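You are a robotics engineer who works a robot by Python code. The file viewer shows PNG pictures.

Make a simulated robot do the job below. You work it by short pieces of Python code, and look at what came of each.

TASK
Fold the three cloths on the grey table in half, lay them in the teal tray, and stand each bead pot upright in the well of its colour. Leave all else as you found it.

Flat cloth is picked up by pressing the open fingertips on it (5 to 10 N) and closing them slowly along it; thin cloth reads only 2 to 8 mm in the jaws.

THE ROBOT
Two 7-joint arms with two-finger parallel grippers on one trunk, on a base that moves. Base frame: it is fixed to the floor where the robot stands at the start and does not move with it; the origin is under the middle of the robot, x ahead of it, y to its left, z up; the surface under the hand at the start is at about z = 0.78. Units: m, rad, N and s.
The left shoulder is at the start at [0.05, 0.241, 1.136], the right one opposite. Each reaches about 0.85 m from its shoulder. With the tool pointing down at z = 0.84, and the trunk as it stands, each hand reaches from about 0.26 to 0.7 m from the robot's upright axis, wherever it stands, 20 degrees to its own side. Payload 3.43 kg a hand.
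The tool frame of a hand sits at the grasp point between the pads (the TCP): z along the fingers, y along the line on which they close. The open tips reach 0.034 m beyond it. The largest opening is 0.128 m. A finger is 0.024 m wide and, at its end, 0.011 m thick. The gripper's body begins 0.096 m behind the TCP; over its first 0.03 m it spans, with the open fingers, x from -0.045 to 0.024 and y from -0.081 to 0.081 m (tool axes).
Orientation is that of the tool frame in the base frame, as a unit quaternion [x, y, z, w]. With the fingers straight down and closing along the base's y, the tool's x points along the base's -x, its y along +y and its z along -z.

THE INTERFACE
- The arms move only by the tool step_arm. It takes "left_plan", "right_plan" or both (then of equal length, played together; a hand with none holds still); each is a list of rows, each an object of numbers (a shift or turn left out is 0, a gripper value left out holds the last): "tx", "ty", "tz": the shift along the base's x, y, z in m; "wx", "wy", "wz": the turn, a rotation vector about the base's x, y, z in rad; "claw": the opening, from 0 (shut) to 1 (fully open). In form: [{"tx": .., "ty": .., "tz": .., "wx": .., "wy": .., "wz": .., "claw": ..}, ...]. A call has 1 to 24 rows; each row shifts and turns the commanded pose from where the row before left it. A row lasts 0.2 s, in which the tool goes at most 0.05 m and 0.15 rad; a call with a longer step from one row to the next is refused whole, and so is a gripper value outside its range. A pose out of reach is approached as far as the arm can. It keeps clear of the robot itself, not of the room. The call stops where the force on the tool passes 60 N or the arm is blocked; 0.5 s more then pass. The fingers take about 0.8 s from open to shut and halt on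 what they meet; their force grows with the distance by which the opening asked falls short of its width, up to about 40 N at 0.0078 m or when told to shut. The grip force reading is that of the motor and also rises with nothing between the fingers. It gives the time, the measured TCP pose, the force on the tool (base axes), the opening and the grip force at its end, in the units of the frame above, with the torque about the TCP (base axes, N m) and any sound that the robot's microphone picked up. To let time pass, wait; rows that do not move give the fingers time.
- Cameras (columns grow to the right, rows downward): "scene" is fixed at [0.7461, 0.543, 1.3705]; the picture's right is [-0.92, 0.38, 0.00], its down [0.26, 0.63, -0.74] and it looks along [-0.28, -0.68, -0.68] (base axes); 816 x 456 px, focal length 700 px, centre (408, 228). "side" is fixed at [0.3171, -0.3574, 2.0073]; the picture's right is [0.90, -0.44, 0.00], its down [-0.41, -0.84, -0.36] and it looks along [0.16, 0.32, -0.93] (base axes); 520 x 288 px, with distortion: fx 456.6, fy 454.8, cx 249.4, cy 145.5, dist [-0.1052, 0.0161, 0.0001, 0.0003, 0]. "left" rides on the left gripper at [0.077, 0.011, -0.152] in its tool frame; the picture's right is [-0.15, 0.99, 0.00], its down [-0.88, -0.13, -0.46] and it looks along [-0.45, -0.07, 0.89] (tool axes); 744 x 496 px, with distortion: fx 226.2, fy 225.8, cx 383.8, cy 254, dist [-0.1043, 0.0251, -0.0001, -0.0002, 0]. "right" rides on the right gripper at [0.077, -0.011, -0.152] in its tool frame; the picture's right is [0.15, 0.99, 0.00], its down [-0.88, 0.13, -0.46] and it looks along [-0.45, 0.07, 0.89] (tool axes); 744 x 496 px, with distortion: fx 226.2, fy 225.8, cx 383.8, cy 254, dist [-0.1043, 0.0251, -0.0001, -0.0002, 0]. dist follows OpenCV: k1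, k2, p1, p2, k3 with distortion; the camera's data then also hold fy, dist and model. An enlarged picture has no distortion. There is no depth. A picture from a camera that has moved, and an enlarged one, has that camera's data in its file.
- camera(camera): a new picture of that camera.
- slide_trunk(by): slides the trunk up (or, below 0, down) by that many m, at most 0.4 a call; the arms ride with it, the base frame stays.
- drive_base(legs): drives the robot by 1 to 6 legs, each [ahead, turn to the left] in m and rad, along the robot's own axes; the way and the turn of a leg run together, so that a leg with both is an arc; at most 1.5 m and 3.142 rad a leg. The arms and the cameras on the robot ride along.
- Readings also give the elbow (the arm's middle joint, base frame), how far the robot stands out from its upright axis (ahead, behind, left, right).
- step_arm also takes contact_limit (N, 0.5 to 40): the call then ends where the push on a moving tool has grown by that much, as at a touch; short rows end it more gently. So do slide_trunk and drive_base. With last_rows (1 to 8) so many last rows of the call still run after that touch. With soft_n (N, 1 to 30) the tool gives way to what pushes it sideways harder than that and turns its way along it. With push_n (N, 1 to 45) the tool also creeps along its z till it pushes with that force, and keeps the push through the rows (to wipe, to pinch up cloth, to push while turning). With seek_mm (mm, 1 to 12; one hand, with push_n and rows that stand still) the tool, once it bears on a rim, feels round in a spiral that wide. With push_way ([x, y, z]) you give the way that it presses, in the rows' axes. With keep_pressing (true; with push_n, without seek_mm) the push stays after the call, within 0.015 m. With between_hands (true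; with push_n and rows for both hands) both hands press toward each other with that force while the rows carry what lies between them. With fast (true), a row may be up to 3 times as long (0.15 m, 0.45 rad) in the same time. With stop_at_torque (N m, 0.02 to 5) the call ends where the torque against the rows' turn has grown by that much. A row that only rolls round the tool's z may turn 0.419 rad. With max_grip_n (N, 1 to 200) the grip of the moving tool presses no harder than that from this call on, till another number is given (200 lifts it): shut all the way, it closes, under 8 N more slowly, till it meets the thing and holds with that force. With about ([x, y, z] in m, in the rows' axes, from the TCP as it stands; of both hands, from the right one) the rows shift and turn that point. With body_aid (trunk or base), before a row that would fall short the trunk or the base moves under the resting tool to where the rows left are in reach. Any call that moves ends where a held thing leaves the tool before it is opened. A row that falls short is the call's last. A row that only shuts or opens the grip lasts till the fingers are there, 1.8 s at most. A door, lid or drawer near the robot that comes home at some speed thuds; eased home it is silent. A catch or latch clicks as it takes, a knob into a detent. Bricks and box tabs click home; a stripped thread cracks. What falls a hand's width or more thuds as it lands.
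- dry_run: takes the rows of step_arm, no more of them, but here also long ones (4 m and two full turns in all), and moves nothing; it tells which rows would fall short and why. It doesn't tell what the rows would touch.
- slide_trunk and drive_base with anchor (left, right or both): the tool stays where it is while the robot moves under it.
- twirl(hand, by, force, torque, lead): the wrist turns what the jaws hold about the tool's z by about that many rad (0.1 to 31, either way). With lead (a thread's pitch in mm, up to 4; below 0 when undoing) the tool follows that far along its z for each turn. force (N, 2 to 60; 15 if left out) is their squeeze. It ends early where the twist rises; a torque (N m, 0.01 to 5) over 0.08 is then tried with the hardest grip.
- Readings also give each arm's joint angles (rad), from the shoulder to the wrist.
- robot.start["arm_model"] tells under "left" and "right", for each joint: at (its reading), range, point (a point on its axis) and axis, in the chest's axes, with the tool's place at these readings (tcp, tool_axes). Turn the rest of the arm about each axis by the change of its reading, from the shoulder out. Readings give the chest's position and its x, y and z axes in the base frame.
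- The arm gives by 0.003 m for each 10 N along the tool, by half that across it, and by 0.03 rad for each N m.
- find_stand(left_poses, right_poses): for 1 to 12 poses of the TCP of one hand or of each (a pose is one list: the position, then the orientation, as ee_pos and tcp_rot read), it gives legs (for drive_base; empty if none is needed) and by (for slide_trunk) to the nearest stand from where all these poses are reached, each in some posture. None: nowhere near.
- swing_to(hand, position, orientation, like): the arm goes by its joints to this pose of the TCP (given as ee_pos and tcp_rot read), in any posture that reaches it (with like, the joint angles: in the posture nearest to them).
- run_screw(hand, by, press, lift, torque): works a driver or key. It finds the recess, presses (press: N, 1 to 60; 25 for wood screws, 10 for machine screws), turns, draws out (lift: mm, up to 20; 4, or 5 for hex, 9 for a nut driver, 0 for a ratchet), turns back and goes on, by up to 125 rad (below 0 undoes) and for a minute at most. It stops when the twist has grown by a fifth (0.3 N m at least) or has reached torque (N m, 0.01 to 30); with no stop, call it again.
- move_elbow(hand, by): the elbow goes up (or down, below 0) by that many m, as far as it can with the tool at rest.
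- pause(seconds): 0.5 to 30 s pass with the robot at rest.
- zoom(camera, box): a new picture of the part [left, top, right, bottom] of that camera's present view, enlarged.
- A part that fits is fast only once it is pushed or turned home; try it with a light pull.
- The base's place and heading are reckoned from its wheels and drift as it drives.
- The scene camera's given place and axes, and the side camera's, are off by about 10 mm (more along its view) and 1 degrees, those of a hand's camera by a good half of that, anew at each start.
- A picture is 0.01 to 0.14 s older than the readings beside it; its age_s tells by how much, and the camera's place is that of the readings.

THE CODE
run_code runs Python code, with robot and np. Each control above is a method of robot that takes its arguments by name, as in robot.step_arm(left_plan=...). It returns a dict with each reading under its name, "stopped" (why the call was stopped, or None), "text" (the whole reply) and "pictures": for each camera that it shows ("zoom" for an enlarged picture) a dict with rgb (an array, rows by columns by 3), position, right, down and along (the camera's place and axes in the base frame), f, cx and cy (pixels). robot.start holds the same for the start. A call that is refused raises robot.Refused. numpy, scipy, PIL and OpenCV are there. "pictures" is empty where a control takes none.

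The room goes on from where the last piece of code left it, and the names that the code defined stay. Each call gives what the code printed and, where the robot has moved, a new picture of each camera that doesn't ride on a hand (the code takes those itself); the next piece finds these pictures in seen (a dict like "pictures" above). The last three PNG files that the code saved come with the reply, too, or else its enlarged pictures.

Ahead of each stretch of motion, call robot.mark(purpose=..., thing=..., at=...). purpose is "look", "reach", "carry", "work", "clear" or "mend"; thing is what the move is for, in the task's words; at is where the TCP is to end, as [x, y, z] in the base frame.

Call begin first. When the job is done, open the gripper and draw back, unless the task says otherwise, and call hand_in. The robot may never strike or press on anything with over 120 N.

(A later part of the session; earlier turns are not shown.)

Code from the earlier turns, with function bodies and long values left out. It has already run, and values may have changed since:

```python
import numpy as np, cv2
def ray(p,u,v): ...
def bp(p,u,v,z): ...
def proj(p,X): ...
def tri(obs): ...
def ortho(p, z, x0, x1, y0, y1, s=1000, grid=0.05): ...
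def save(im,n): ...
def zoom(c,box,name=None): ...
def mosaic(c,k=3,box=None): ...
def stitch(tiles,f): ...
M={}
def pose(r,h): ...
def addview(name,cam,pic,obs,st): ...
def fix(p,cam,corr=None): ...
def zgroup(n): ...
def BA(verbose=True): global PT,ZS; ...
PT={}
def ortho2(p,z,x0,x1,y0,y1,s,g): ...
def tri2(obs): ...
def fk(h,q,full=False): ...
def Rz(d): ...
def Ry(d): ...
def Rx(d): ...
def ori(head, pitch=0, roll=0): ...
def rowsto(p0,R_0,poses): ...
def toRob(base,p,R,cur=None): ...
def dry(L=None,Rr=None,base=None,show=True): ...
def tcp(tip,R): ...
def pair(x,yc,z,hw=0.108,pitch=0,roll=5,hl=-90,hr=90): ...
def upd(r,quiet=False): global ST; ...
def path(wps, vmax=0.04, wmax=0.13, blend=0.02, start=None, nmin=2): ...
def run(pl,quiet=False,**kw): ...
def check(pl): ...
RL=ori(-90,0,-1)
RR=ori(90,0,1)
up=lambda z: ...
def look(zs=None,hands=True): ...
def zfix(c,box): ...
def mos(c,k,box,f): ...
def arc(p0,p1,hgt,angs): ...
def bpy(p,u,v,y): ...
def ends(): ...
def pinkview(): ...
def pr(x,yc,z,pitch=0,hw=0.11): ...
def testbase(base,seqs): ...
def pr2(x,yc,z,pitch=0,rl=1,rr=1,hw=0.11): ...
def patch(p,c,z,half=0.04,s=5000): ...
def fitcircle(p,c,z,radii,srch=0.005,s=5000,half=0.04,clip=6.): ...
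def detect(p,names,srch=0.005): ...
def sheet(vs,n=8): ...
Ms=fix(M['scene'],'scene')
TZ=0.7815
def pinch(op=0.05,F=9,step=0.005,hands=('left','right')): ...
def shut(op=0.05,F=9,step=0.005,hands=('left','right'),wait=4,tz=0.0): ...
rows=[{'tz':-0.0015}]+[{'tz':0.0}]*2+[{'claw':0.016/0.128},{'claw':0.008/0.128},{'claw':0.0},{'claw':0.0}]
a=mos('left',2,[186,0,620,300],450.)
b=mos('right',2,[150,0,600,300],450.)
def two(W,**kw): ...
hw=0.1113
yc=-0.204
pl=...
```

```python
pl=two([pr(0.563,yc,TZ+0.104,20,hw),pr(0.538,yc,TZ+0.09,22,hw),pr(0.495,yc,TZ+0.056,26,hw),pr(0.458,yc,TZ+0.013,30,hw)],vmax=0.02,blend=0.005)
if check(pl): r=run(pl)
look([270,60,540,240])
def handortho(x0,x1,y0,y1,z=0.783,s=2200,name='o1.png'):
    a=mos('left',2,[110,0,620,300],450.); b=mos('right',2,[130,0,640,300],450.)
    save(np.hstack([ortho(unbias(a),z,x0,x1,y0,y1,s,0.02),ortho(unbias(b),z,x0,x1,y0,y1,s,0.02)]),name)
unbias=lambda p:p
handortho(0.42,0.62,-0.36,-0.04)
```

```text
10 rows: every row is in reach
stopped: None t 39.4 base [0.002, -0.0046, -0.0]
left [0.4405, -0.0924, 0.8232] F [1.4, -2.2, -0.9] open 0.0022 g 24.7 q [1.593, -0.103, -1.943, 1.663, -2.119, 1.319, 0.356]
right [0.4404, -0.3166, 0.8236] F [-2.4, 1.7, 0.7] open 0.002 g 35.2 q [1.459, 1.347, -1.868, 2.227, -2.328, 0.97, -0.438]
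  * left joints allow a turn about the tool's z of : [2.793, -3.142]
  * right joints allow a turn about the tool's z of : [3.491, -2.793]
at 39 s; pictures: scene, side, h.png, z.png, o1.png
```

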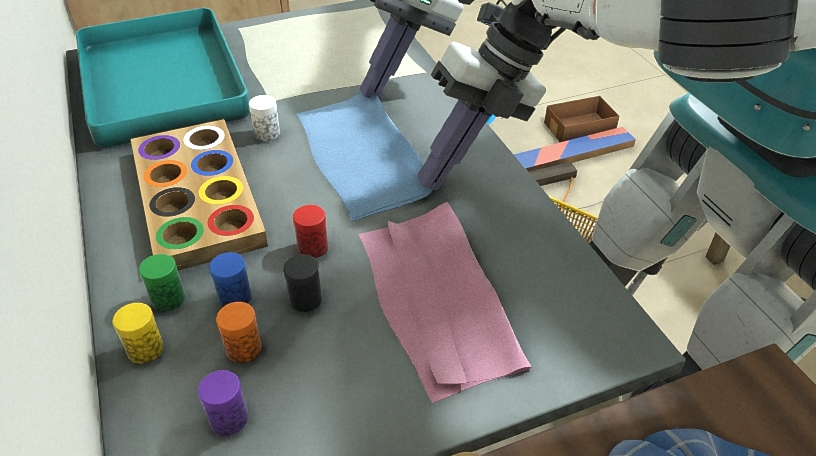

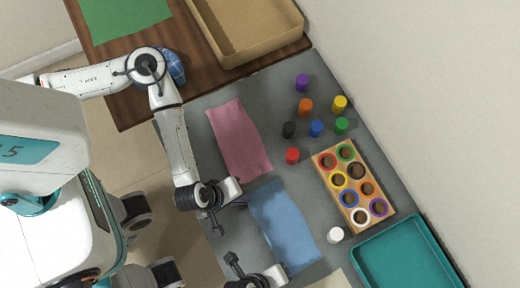

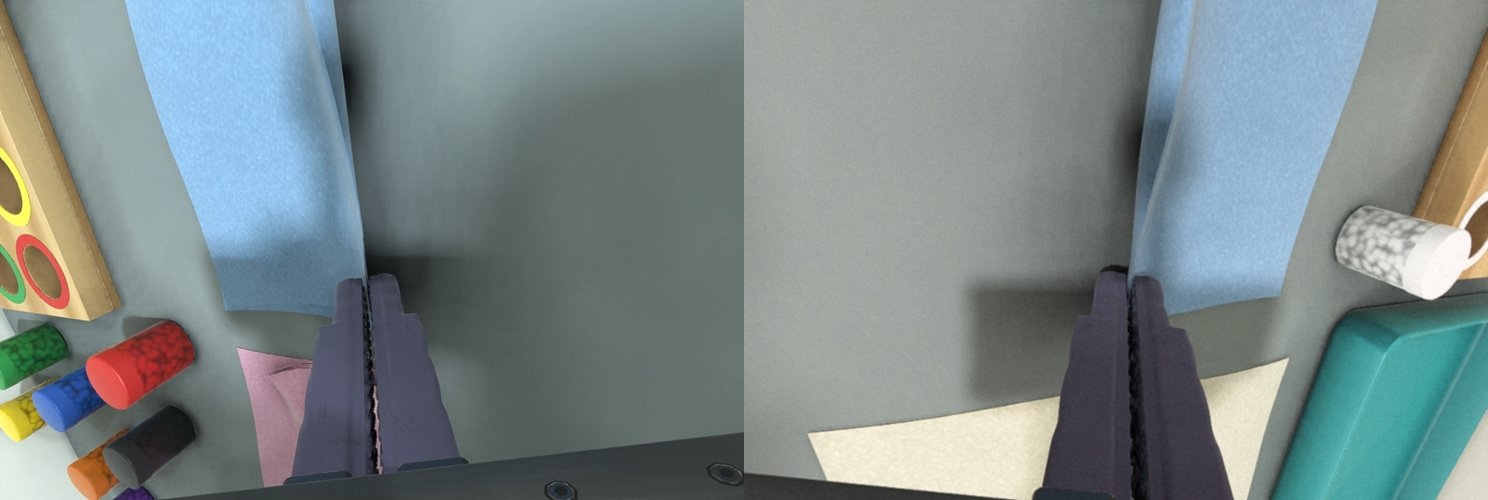

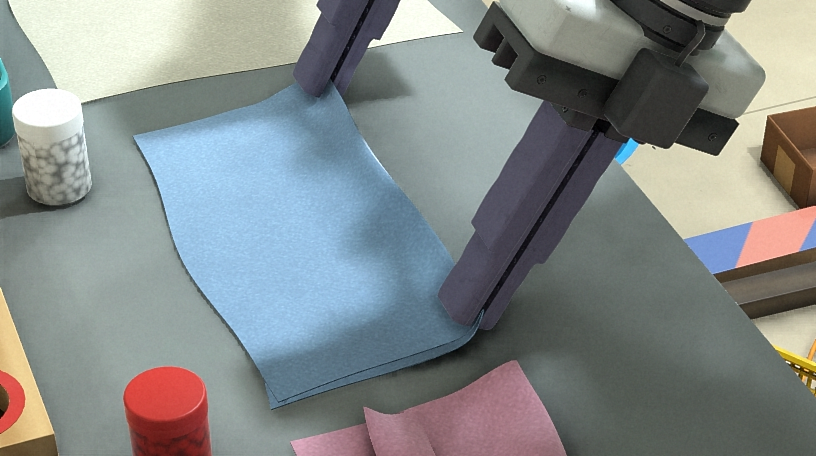

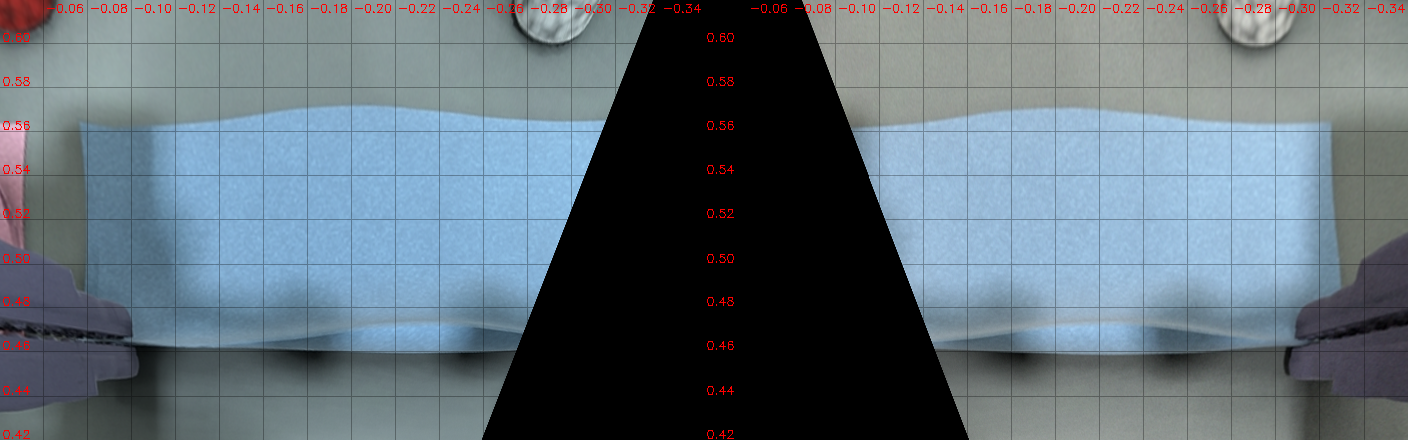

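```python
Mr=fix(M['right'],'right')
print('cabinet side foot',bp(Mr,278,655,0),bp(Ms,228,85,0))
base2=(0.15,-0.143,-16.5)
cl=np.array([0.468,-0.385,TZ]); cr=np.array([0.463,-0.606,TZ])
rdy=[toRob(base2,tcp(cl+up(0.11),RL),RL),toRob(base2,tcp(cr+up(0.11),RR),RR)]
print(rdy[0][0],rdy[1][0])
robot.mark(purpose='clear',thing='blue cloth',at=rdy[0][0].round(3).tolist())
r=run({h:[{'claw':0.018/0.128}] for h in ('left','right')},quiet=True)
pl=two([pr(0.44,yc,TZ+0.018,28,hw)+(0.018,),pr(0.42,yc,TZ+0.05,18,hw)+(0.022,),(rdy[0],rdy[1],0.05)],vmax=0.035,blend=0.005)
if check(pl): r=run(pl)
zoom('scene',[270,60,540,240],'z.png');
```

```text
cabinet side foot [ 1.57089375 -1.77510936  0.        ] [ 1.00241677 -2.41582741  0.        ]
[ 0.37546786 -0.14574855  0.92549482] [ 0.43377821 -0.36020568  0.92549482]
7 rows: every row is in reach
stopped: None t 42.1 base [0.002, -0.0046, -0.0]
left [0.3751, -0.1453, 0.9258] F [2.2, 0.1, 0.3] open 0.05 g 0.0 q [1.653, -0.209, -1.581, 1.344, -1.494, 1.55, 0.269]
right [0.434, -0.3597, 0.9257] F [-0.6, 1.1, -1.6] open 0.05 g 0.1 q [1.785, 1.194, -1.759, 1.831, -1.485, 1.557, -1.23]
  * left joints allow a turn about the tool's z of : [3.142, -2.793]
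  * right joints allow a turn about the tool's z of : [4.189, -1.745]
at 42 s; pictures: scene, side, z.png
```

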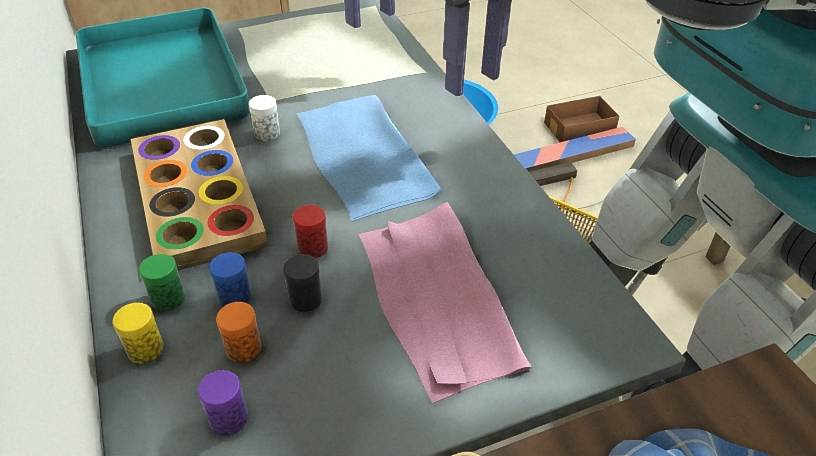

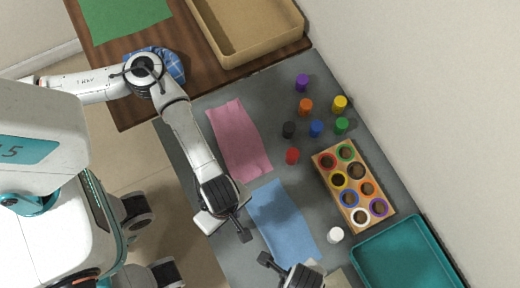

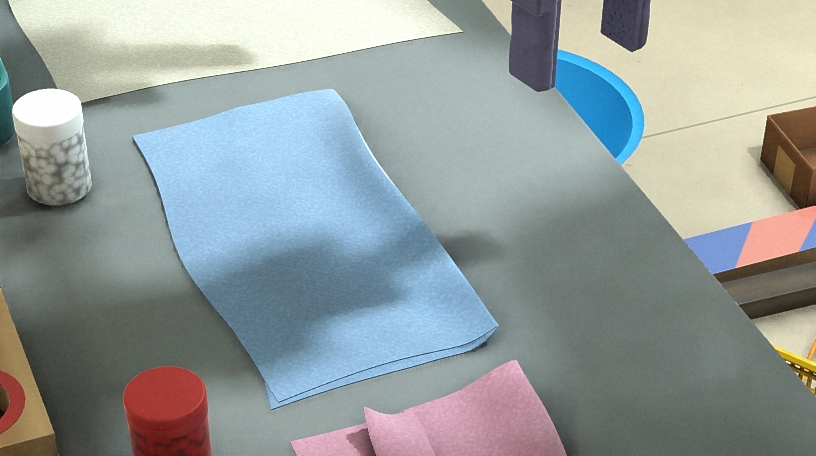

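```python
robot.mark(purpose='reach',thing='cream cloth',at=tcp(cl+up(0.11),RL).round(3).tolist())
r=upd(robot.drive_base(legs=[[0.0,float(np.radians(-55))],[0.079,0.0],[0.129,float(np.radians(38.5))]]))
print(r['text'])
a=robot.camera(camera='left')['pictures']['left']; b=robot.camera(camera='right')['pictures']['right']
save(np.hstack([a['rgb'],b['rgb']]),'h.png')
```

```text
stopped: None t 47.6 base [0.1496, -0.1426, -0.292]
left [0.4633, -0.3925, 0.9259] F [2.2, -1.1, -0.1] open 0.05 g 0.1 q [1.655, -0.211, -1.581, 1.344, -1.494, 1.548, 0.267]
right [0.4562, -0.6145, 0.9255] F [0.0, 1.2, -1.0] open 0.05 g 0.0 q [1.784, 1.196, -1.756, 1.831, -1.485, 1.559, -1.23]
time: 47.6
left_ee_pos: [0.4633, -0.3925, 0.9259]
left_tcp_rot: [-0.702, 0.712, -0.007, -0.004]
left_ft_force: [2.2, -1.1, -0.1]
left_ft_torque: [0.18, 0.41, -0.09]
left_opening: 0.05
left_gripper_force: 0.1
left_joint angles: [1.655, -0.211, -1.581, 1.344, -1.494, 1.548, 0.267]
left_elbow: [0.526, -0.095, 1.163]
right_ee_pos: [0.4562, -0.6145, 0.9255]
right_tcp_rot: [0.711, 0.703, 0.004, -0.002]
right_ft_force: [0.0, 1.2, -1.0]
right_ft_torque: [-0.1, 0.09, -0.09]
right_opening: 0.05
right_gripper_force: 0.0
right_joint angles: [1.784, 1.196, -1.756, 1.831, -1.485, 1.559, -1.23]
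right_elbow: [0.165, -0.695, 1.162]
trunk travel left (down, up): [-0.31, 0.091]
robot x, y, heading: [0.1496, -0.1426, -0.292]
stands out: [0.5, 0.28, 0.3, 0.59]
chest position: [0.1473, -0.1427, 1.1383]
chest axes: [[0.9558, -0.2939, -0.0001], [0.2939, 0.9558, 0.0], [0.0001, -0.0001, 1.0]]
at 48 s; pictures: scene, side, h.png
```

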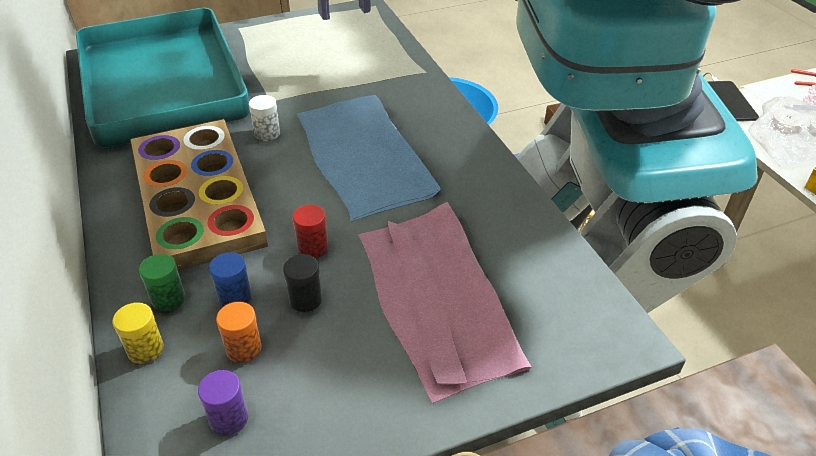

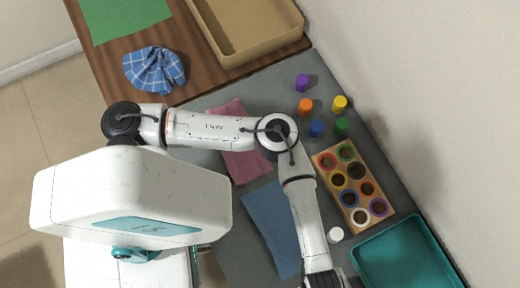

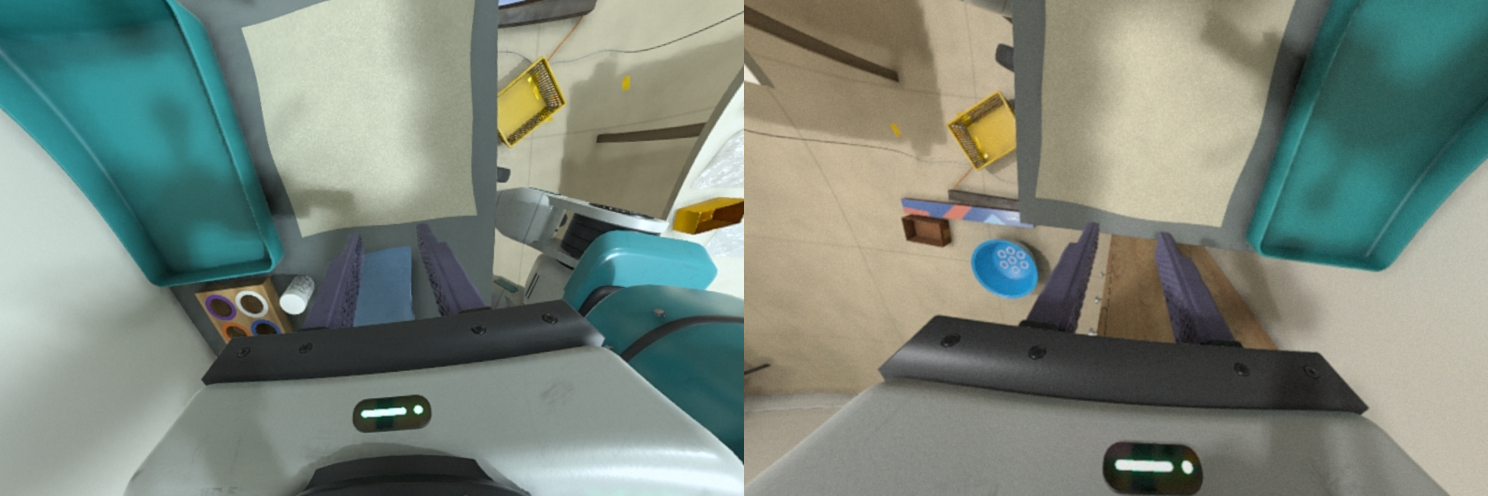

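```python
La=mos('left',3,[150,0,560,345],680.); Ra=mos('right',3,[250,0,680,300],680.)
def fitcorner(p,c,z=0.7812,half=0.02,s=5000):
    return patch(p,c,z,half,s)
vs=[]
for p,ns in ((La,['c_nl','c_fl','c_fr']),(Ra,['c_nr','c_fr'])):
    for n in ns:
        im=patch(p,PT[n],PT[n][2],0.02,7500); cv2.drawMarker(im,(150,150),(255,0,0),0,14,1); cv2.putText(im,n,(4,14),0,0.5,(255,0,0),1); vs.append(im)
save(np.hstack(vs),'o1.png')
o,v,X=detect(La,['w_white','w_purple','t_white'],0.012); save(np.hstack(v),'o2.png')
save(np.hstack([ortho(La,0.7805,0.3,0.66,-0.66,-0.32,2000,0.02),ortho(Ra,0.7805,0.3,0.66,-0.66,-0.32,2000,0.02)]),'o3.png')
```

```text
w_white [ 0.4 -4.6] 3.48 | w_purple [ 0.4 -4.8] 2.54 | t_white [ 0.2 -4.6] 2.95 |
at 48 s; pictures: o1.png, o2.png, o3.png
```

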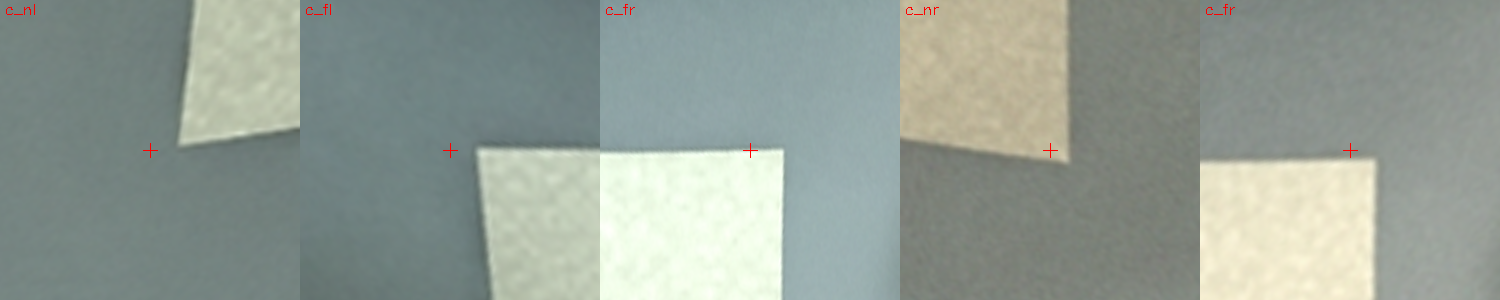

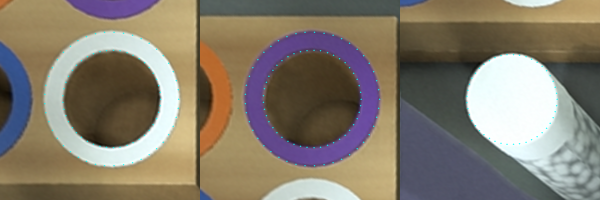

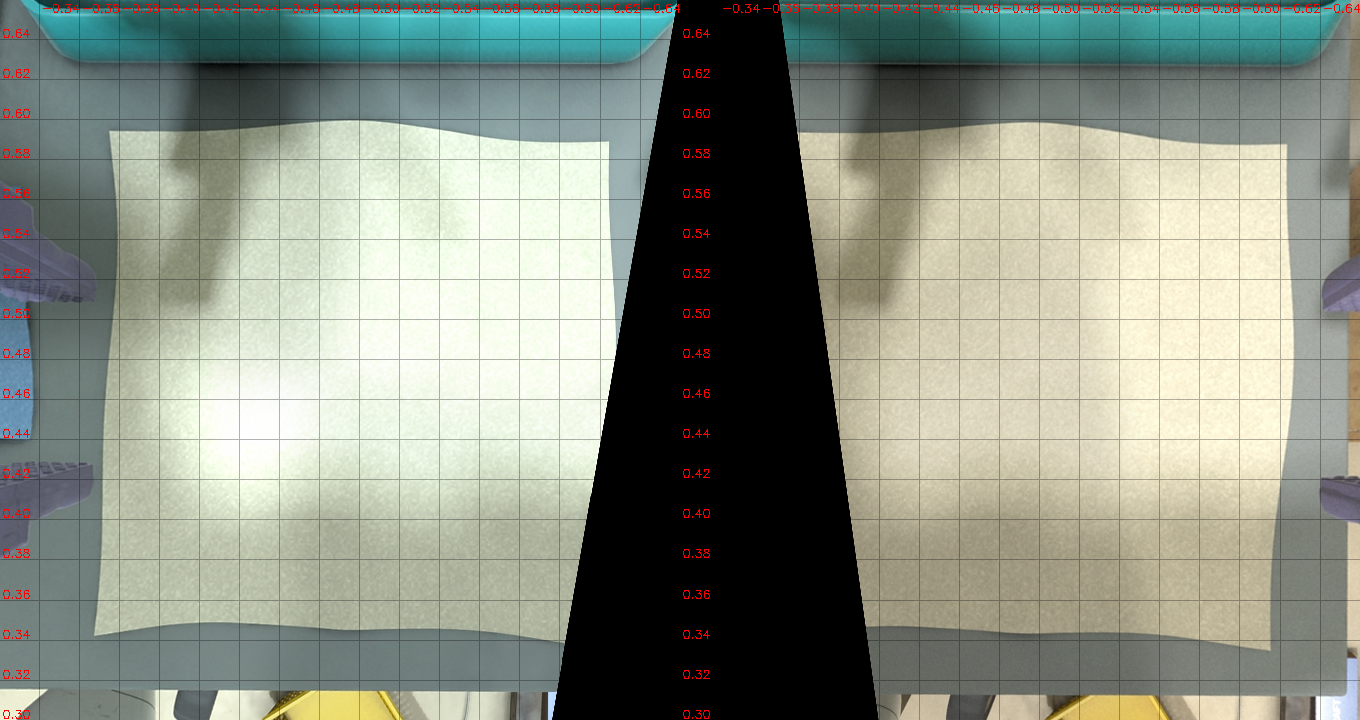

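```python
La=mos('left',3,[0,0,330,345],680.); Ra=mos('right',3,[470,0,744,300],680.)
save(np.hstack([ortho(La,0.822,0.6,0.88,-0.66,-0.32,2000,0.02),ortho(Ra,0.822,0.6,0.88,-0.66,-0.32,2000,0.02)]),'o3.png')
yt=-0.489; hw=0.1118
def layseq(x1,zf,yt,hw,p0=40,p1=25):
    # x1: end of tips; zf: surface
    return [pr(x1+0.105,yt,zf+0.104,p0,hw),pr(x1+0.08,yt,zf+0.09,p0-3,hw),pr(x1+0.037,yt,zf+0.056,(p0+p1)/2-2,hw),pr(x1,yt,zf+0.013,p1,hw)]
for x1 in (0.695,0.685):
  for p0 in (35,40,45):
    W=[pr(0.465,-0.5,0.782),pr(0.475,-0.5,0.9,5),pr(0.56,yt,0.955,16),pr(x1+0.11,yt,0.95,p0)]+layseq(x1,0.786,yt,hw,p0)+[pr(x1-0.02,yt,0.81,22),pr(x1-0.03,yt,0.88,15)]
    print(x1,p0,end=' '); dry([w[0] for w in W],[w[1] for w in W])
```

```text
0.695 35 every row is in reach
0.695 40 every row is in reach
0.695 45 every row is in reach
0.685 35 every row is in reach
0.685 40 every row is in reach
0.685 45 every row is in reach
at 48 s; pictures: scene, side, o3.png
```

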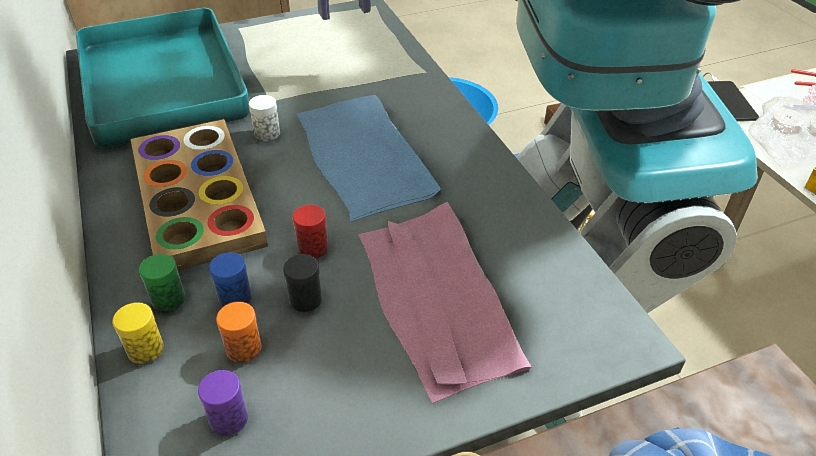

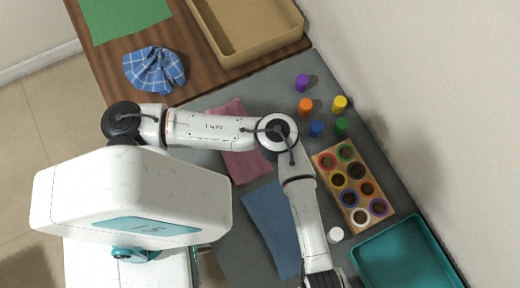

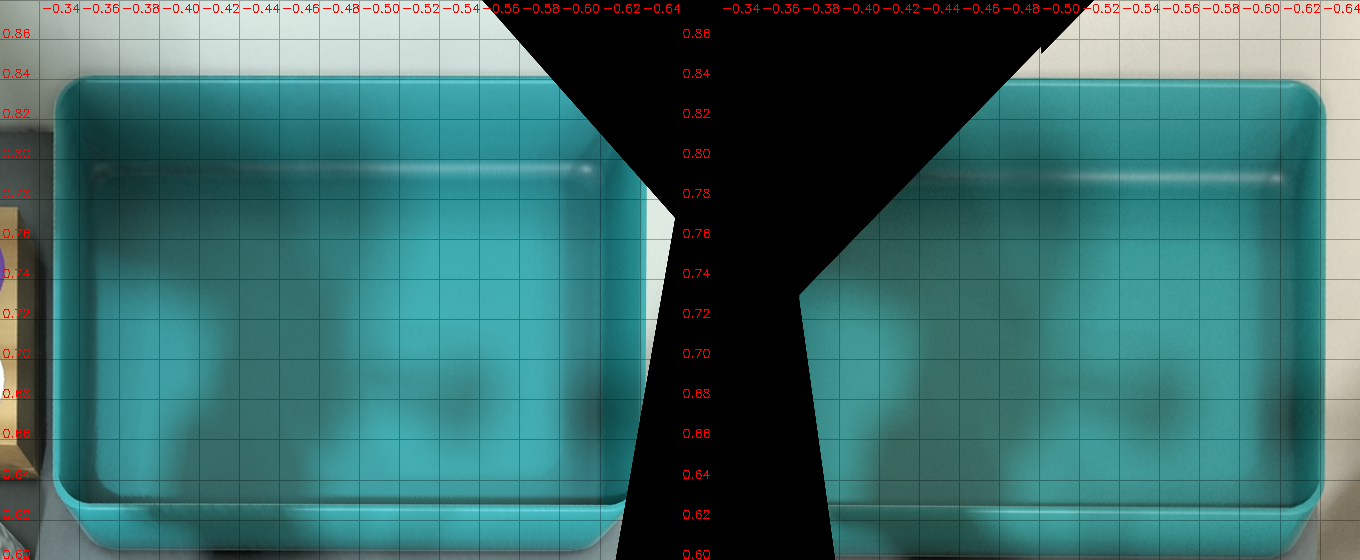

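```python
yt=-0.495
def grab(op=0.05,F=9,hands=('left','right'),extra=None,step=0.007):
    rows=[{'tz':-0.004},{'tz':-0.002}]+[{'tz':0.0}]*4+[{'claw':float(o/0.128)} for o in np.arange(op-step,0.004,-step)]+[{'claw':0.0}]*2
    r=run({h:rows for h in hands},push_n=F)
    if r['stopped'] and 'left the tool' in r['stopped']:
        o0=min(r[h+'_opening'] for h in hands)
        rows=[{'tz':-0.0015}]+[{'tz':0.0}]*2+[{'claw':float(o/0.128)} for o in np.arange(o0-step,0.004,-step)]+[{'claw':0.0}]*2
        r=run({h:rows for h in hands},push_n=F)
    return r
gl=np.array([0.4683,-0.388,TZ]); gr=np.array([0.4615,-0.6115,TZ])
pl=path({'left':[(tcp(gl+up(0.005),RL),RL)],'right':[(tcp(gr+up(0.005),RR),RR)]},vmax=0.03)
if check(pl):
    robot.mark(purpose='reach',thing='cream cloth',at=tcp(gl,RL).round(3).tolist())
    r=run(pl,quiet=True); print(r['left_ee_pos'],r['right_ee_pos'])
    r=grab()
    look([230,0,450,125])
    handortho(0.32,0.62,-0.65,-0.35,0.781)
```

```text
5 rows: every row is in reach
[0.4687, -0.3873, 0.8203] [0.4617, -0.6118, 0.8203]
stopped: None t 52.4 base [0.1498, -0.1426, -0.292]
left [0.4678, -0.3877, 0.8155] F [1.2, -1.5, 7.1] open 0.002 g 33.8 q [1.471, -0.206, -1.751, 1.319, -1.634, 1.372, 0.271]
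right [0.4626, -0.6115, 0.8158] F [-1.1, 1.2, 8.8] open 0.0022 g 30.1 q [1.548, 1.145, -1.82, 1.772, -1.621, 1.3, -1.239]
  * left_mean force : [0.69, -1.16, 9.38]
  * right_mean force : [-1.63, 1.42, 9.71]
  * left joints allow a turn about the tool's z of : [3.142, -2.793]
  * right joints allow a turn about the tool's z of : [4.189, -1.745]
at 52 s; pictures: scene, side, h.png, z.png, o1.png
```

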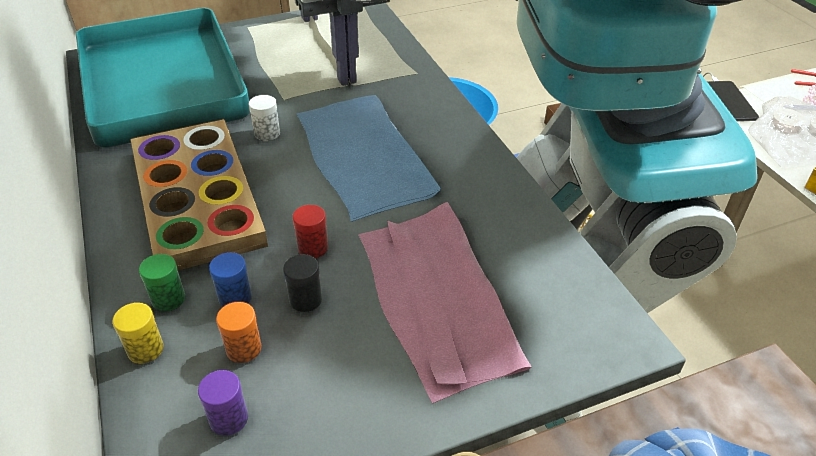

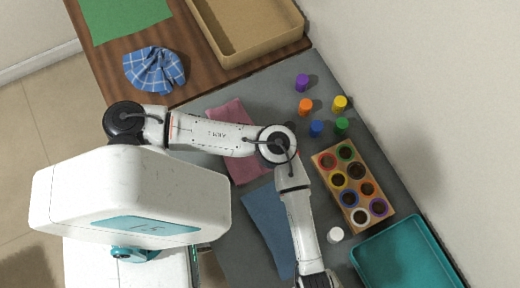

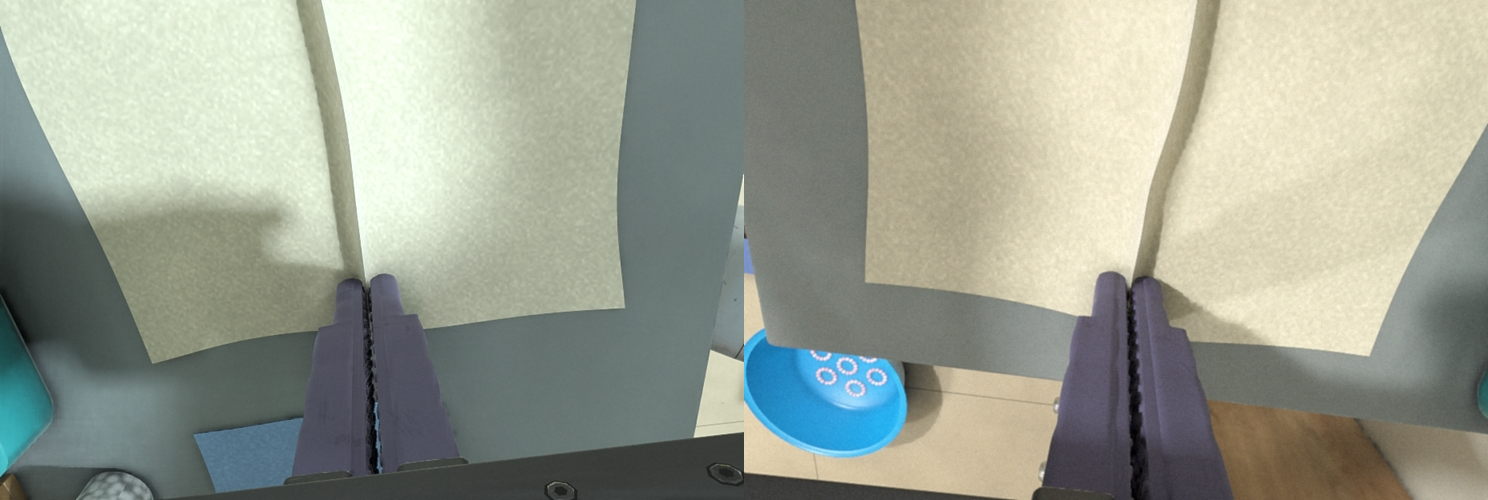

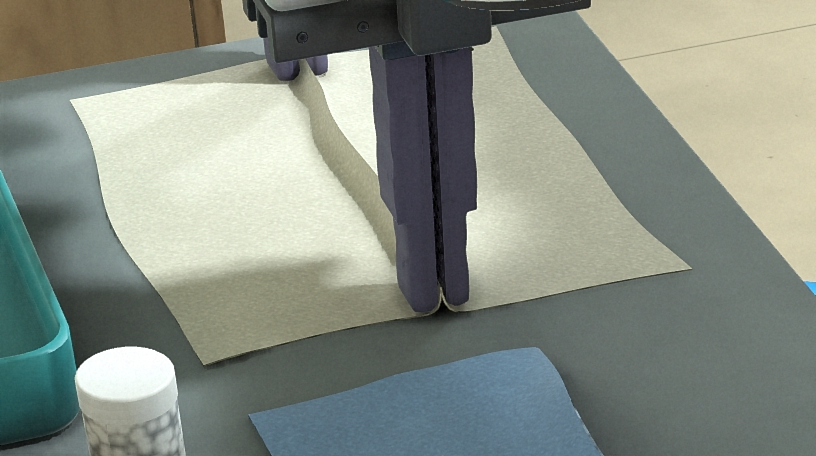

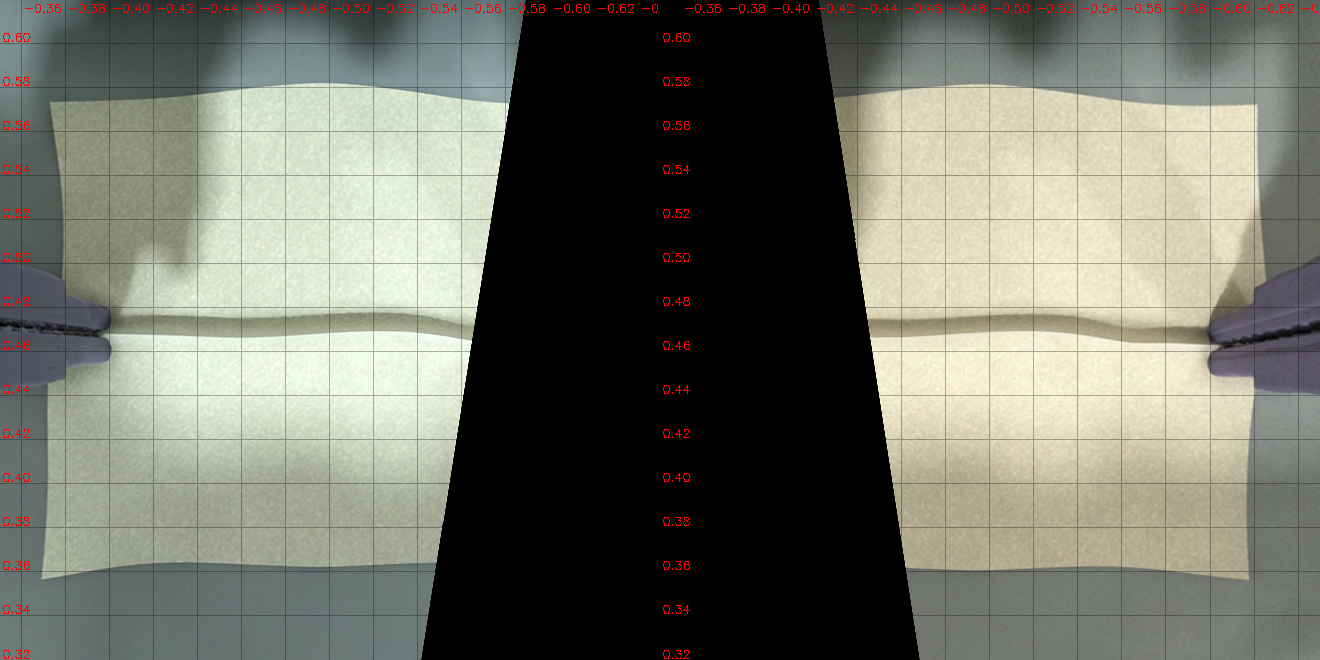

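```python
hw=0.1117; yc=-0.4996; x1=0.692
robot.mark(purpose='work',thing='cream cloth',at=[0.478,-0.388,0.94])
pl=two([pr(0.466,yc,TZ+0.06,0,hw),pr(0.472,yc,TZ+0.125,4,hw)],vmax=0.028,blend=0.01)
r=run(pl,quiet=True); print(r['stopped'],r['left_opening'],r['right_opening'])
zoom('scene',[230,0,450,125],'z0.png')
if not r['stopped'] and min(r['left_opening'],r['right_opening'])>0.001:
    robot.mark(purpose='carry',thing='cream cloth',at=[x1-0.014,yt+hw,0.83])
    pl=two([pr(0.55,yt,0.955,13,hw),pr(0.70,yt,0.957,27,hw),pr(x1+0.112,yt,0.925,37,hw)],vmax=0.035,blend=0.02)
    if check(pl): r=run(pl)
    look([40,0,300,160])
```

```text
None 0.002 0.002
11 rows: every row is in reach
stopped: None t 57.8 base [0.1498, -0.1426, -0.292]
left [0.7835, -0.3827, 0.9517] F [0.9, -0.6, -1.5] open 0.002 g 34.5 q [1.679, -0.26, -1.834, 0.674, -1.897, 1.264, -0.239]
right [0.783, -0.6076, 0.9512] F [-1.3, 1.1, 0.0] open 0.0022 g 29.8 q [1.569, 0.572, -1.562, 0.939, -1.607, 0.925, -1.501]
  * left joints allow a turn about the tool's z of : [2.793, -3.316]
  * right joints allow a turn about the tool's z of : [4.538, -1.396]
at 59 s; pictures: scene, side, z0.png, h.png, z.png
```

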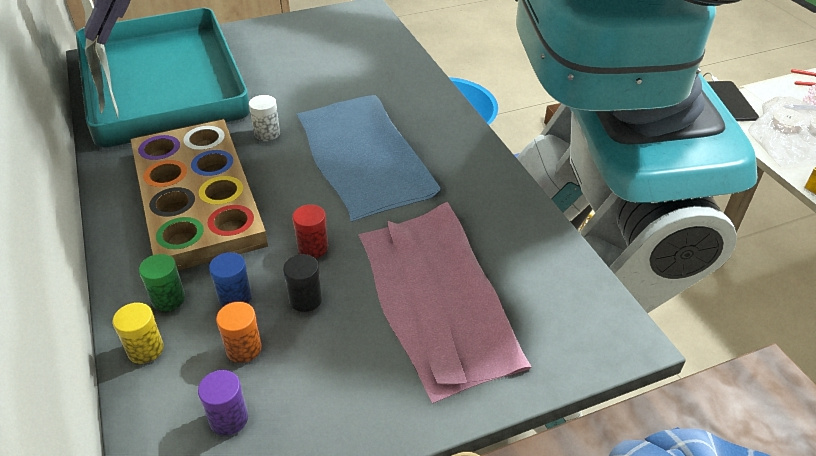

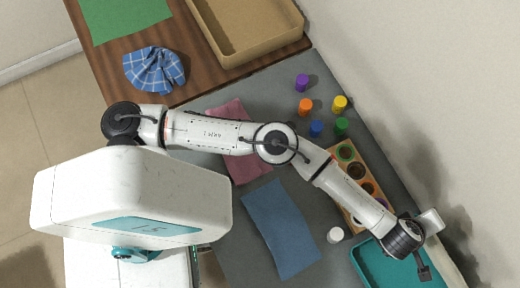

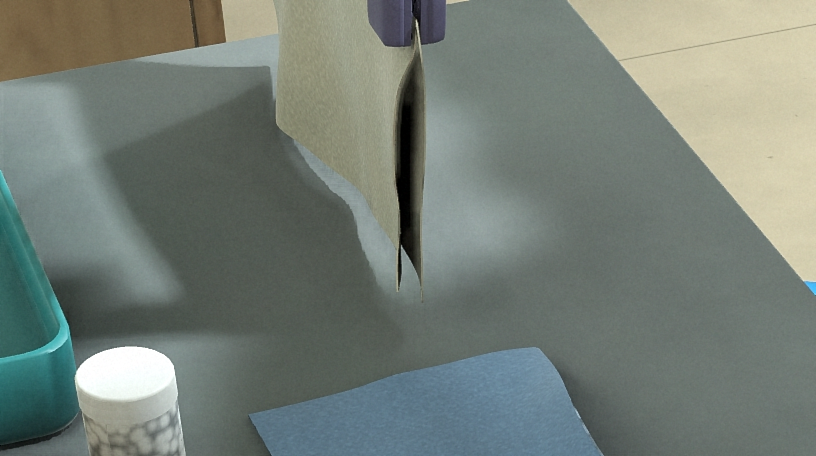

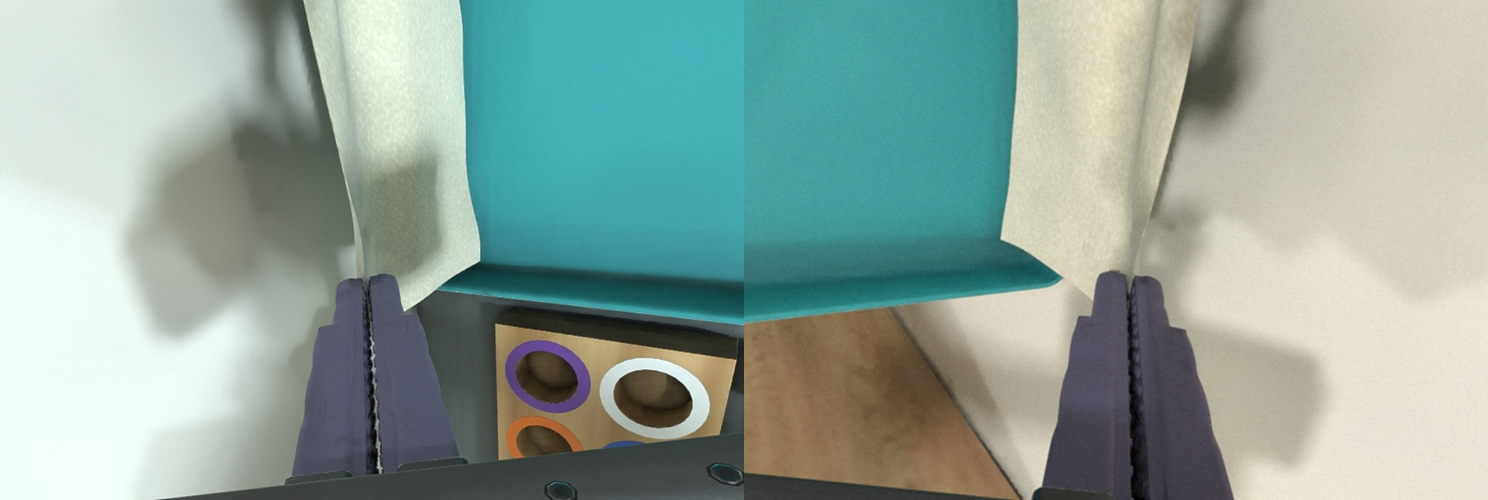

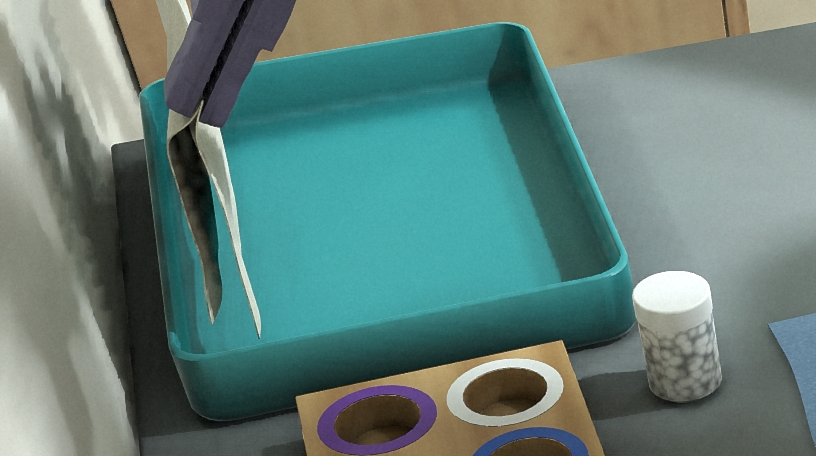

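```python
pl=two(layseq(x1,0.786,yt,hw,37,27),vmax=0.02,blend=0.005)
if check(pl): r=run(pl)
look([40,0,300,160])
handortho(0.62,0.86,-0.66,-0.33,0.787,2000)
```

```text
10 rows: every row is in reach
stopped: None t 61.9 base [0.1498, -0.1426, -0.292]
left [0.6765, -0.3822, 0.8289] F [1.2, -0.1, -1.8] open 0.002 g 34.3 q [1.536, -0.194, -1.89, 1.025, -1.929, 1.265, 0.068]
right [0.6766, -0.6069, 0.829] F [-1.4, 1.1, -0.6] open 0.0022 g 30.3 q [1.452, 0.803, -1.698, 1.311, -1.7, 0.885, -1.306]
  * left joints allow a turn about the tool's z of : [2.967, -3.316]
  * right joints allow a turn about the tool's z of : [4.363, -1.571]
at 62 s; pictures: scene, side, h.png, z.png, o1.png
```

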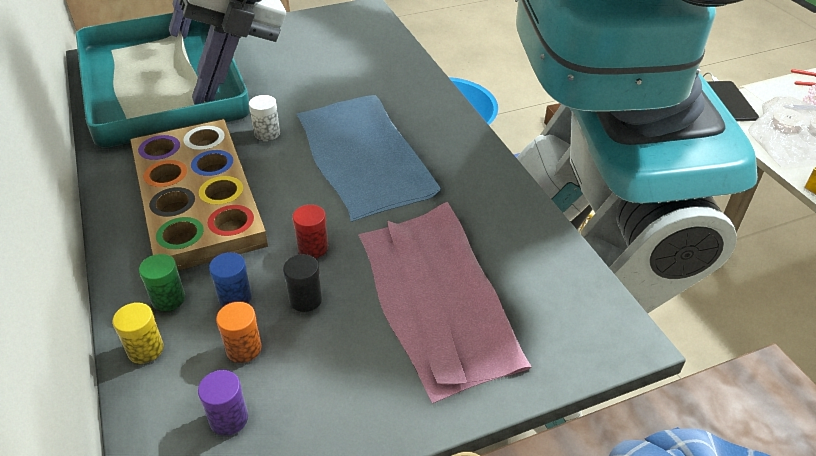

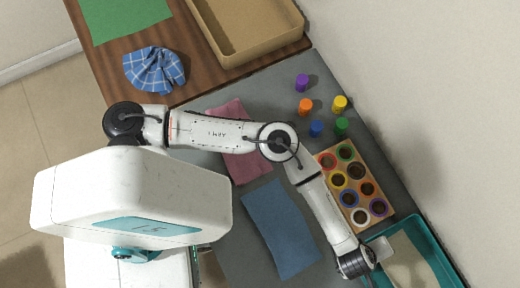

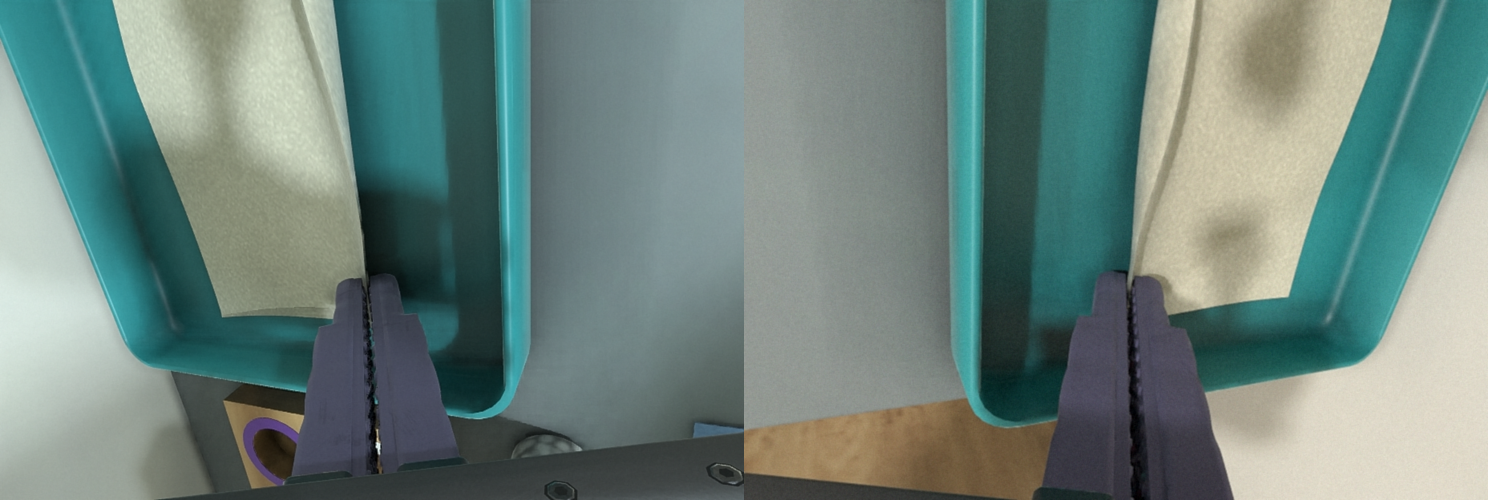

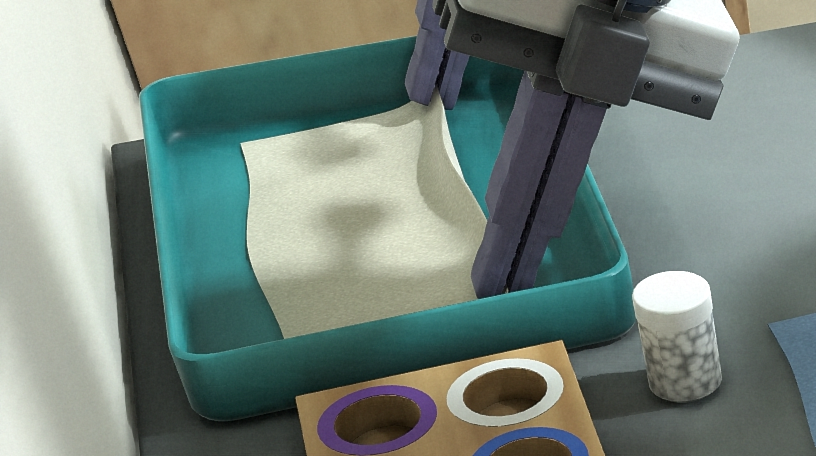

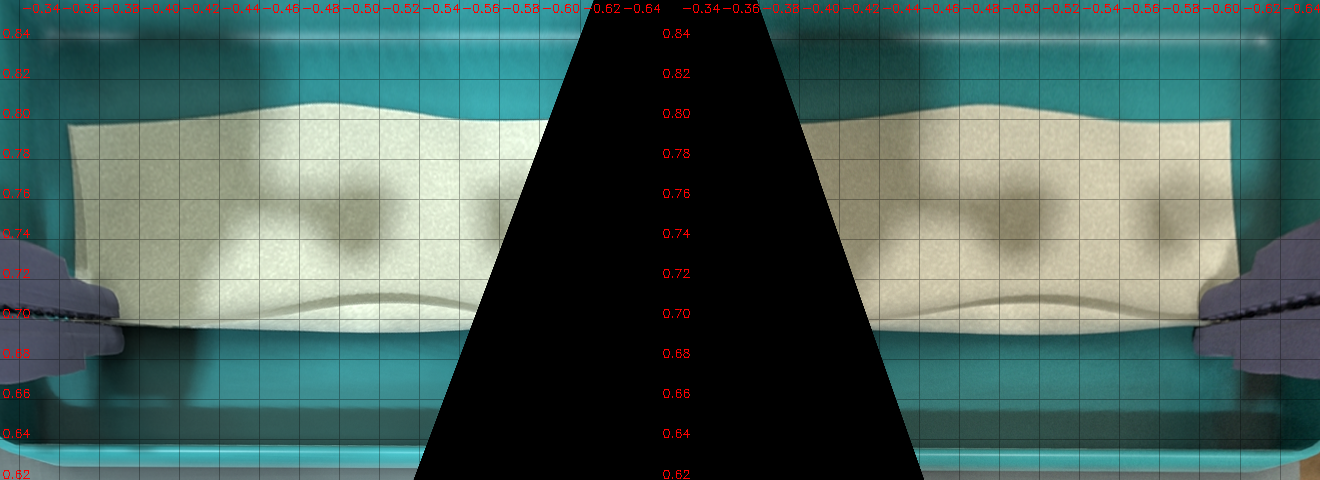

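```python
def toOdom(p,d=(0,-0.004,0)):
    q=dict(p); q['position']=np.array(p['position'])+d; return q
m=toOdom(mos('scene',3,[280,80,560,420],2100.))
save(ortho(m,0.7825,0.41,0.61,-0.36,0.23,2500,0.02),'o1.png')
for rr in (1,4,6,8,10):
    W=[pr(0.675,yt,0.86,18),pr(0.53,-0.35,0.9,8),pr2(0.49,0.073,0.85,0,1,rr),pr2(0.48,0.073,0.78,0,1,rr),pr2(0.49,0.073,0.9,0,1,rr),pr(0.53,-0.2,0.95,8)]
    print(rr,end=' ');dry([w[0] for w in W],[w[1] for w in W])
```

```text
1 right hand would fall short: row 3, 4, 5 (row 3: the arm would meet the robot's body; short by 0.03 m and 0.017 rad; the last pose is in reach with the trunk moved by -0.15 m; with body_aid the robot looks for a place from which the rows are in reach)
4 right hand would fall short: row 3, 4, 5 (row 3: the arm would meet the robot's body; short by 0.015 m and 0.0 rad; the last pose is in reach with the trunk moved by -0.15 m; with body_aid the robot looks for a place from which the rows are in reach)
6 right hand would fall short: row 3, 4, 5 (row 3: the arm would meet the robot's body; short by 0.006 m and 0.0 rad; the last pose is in reach with the trunk moved by -0.15 m; with body_aid the robot looks for a place from which the rows are in reach)
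8 every row is in reach
10 every row is in reach
at 62 s; pictures: scene, side, o1.png
```

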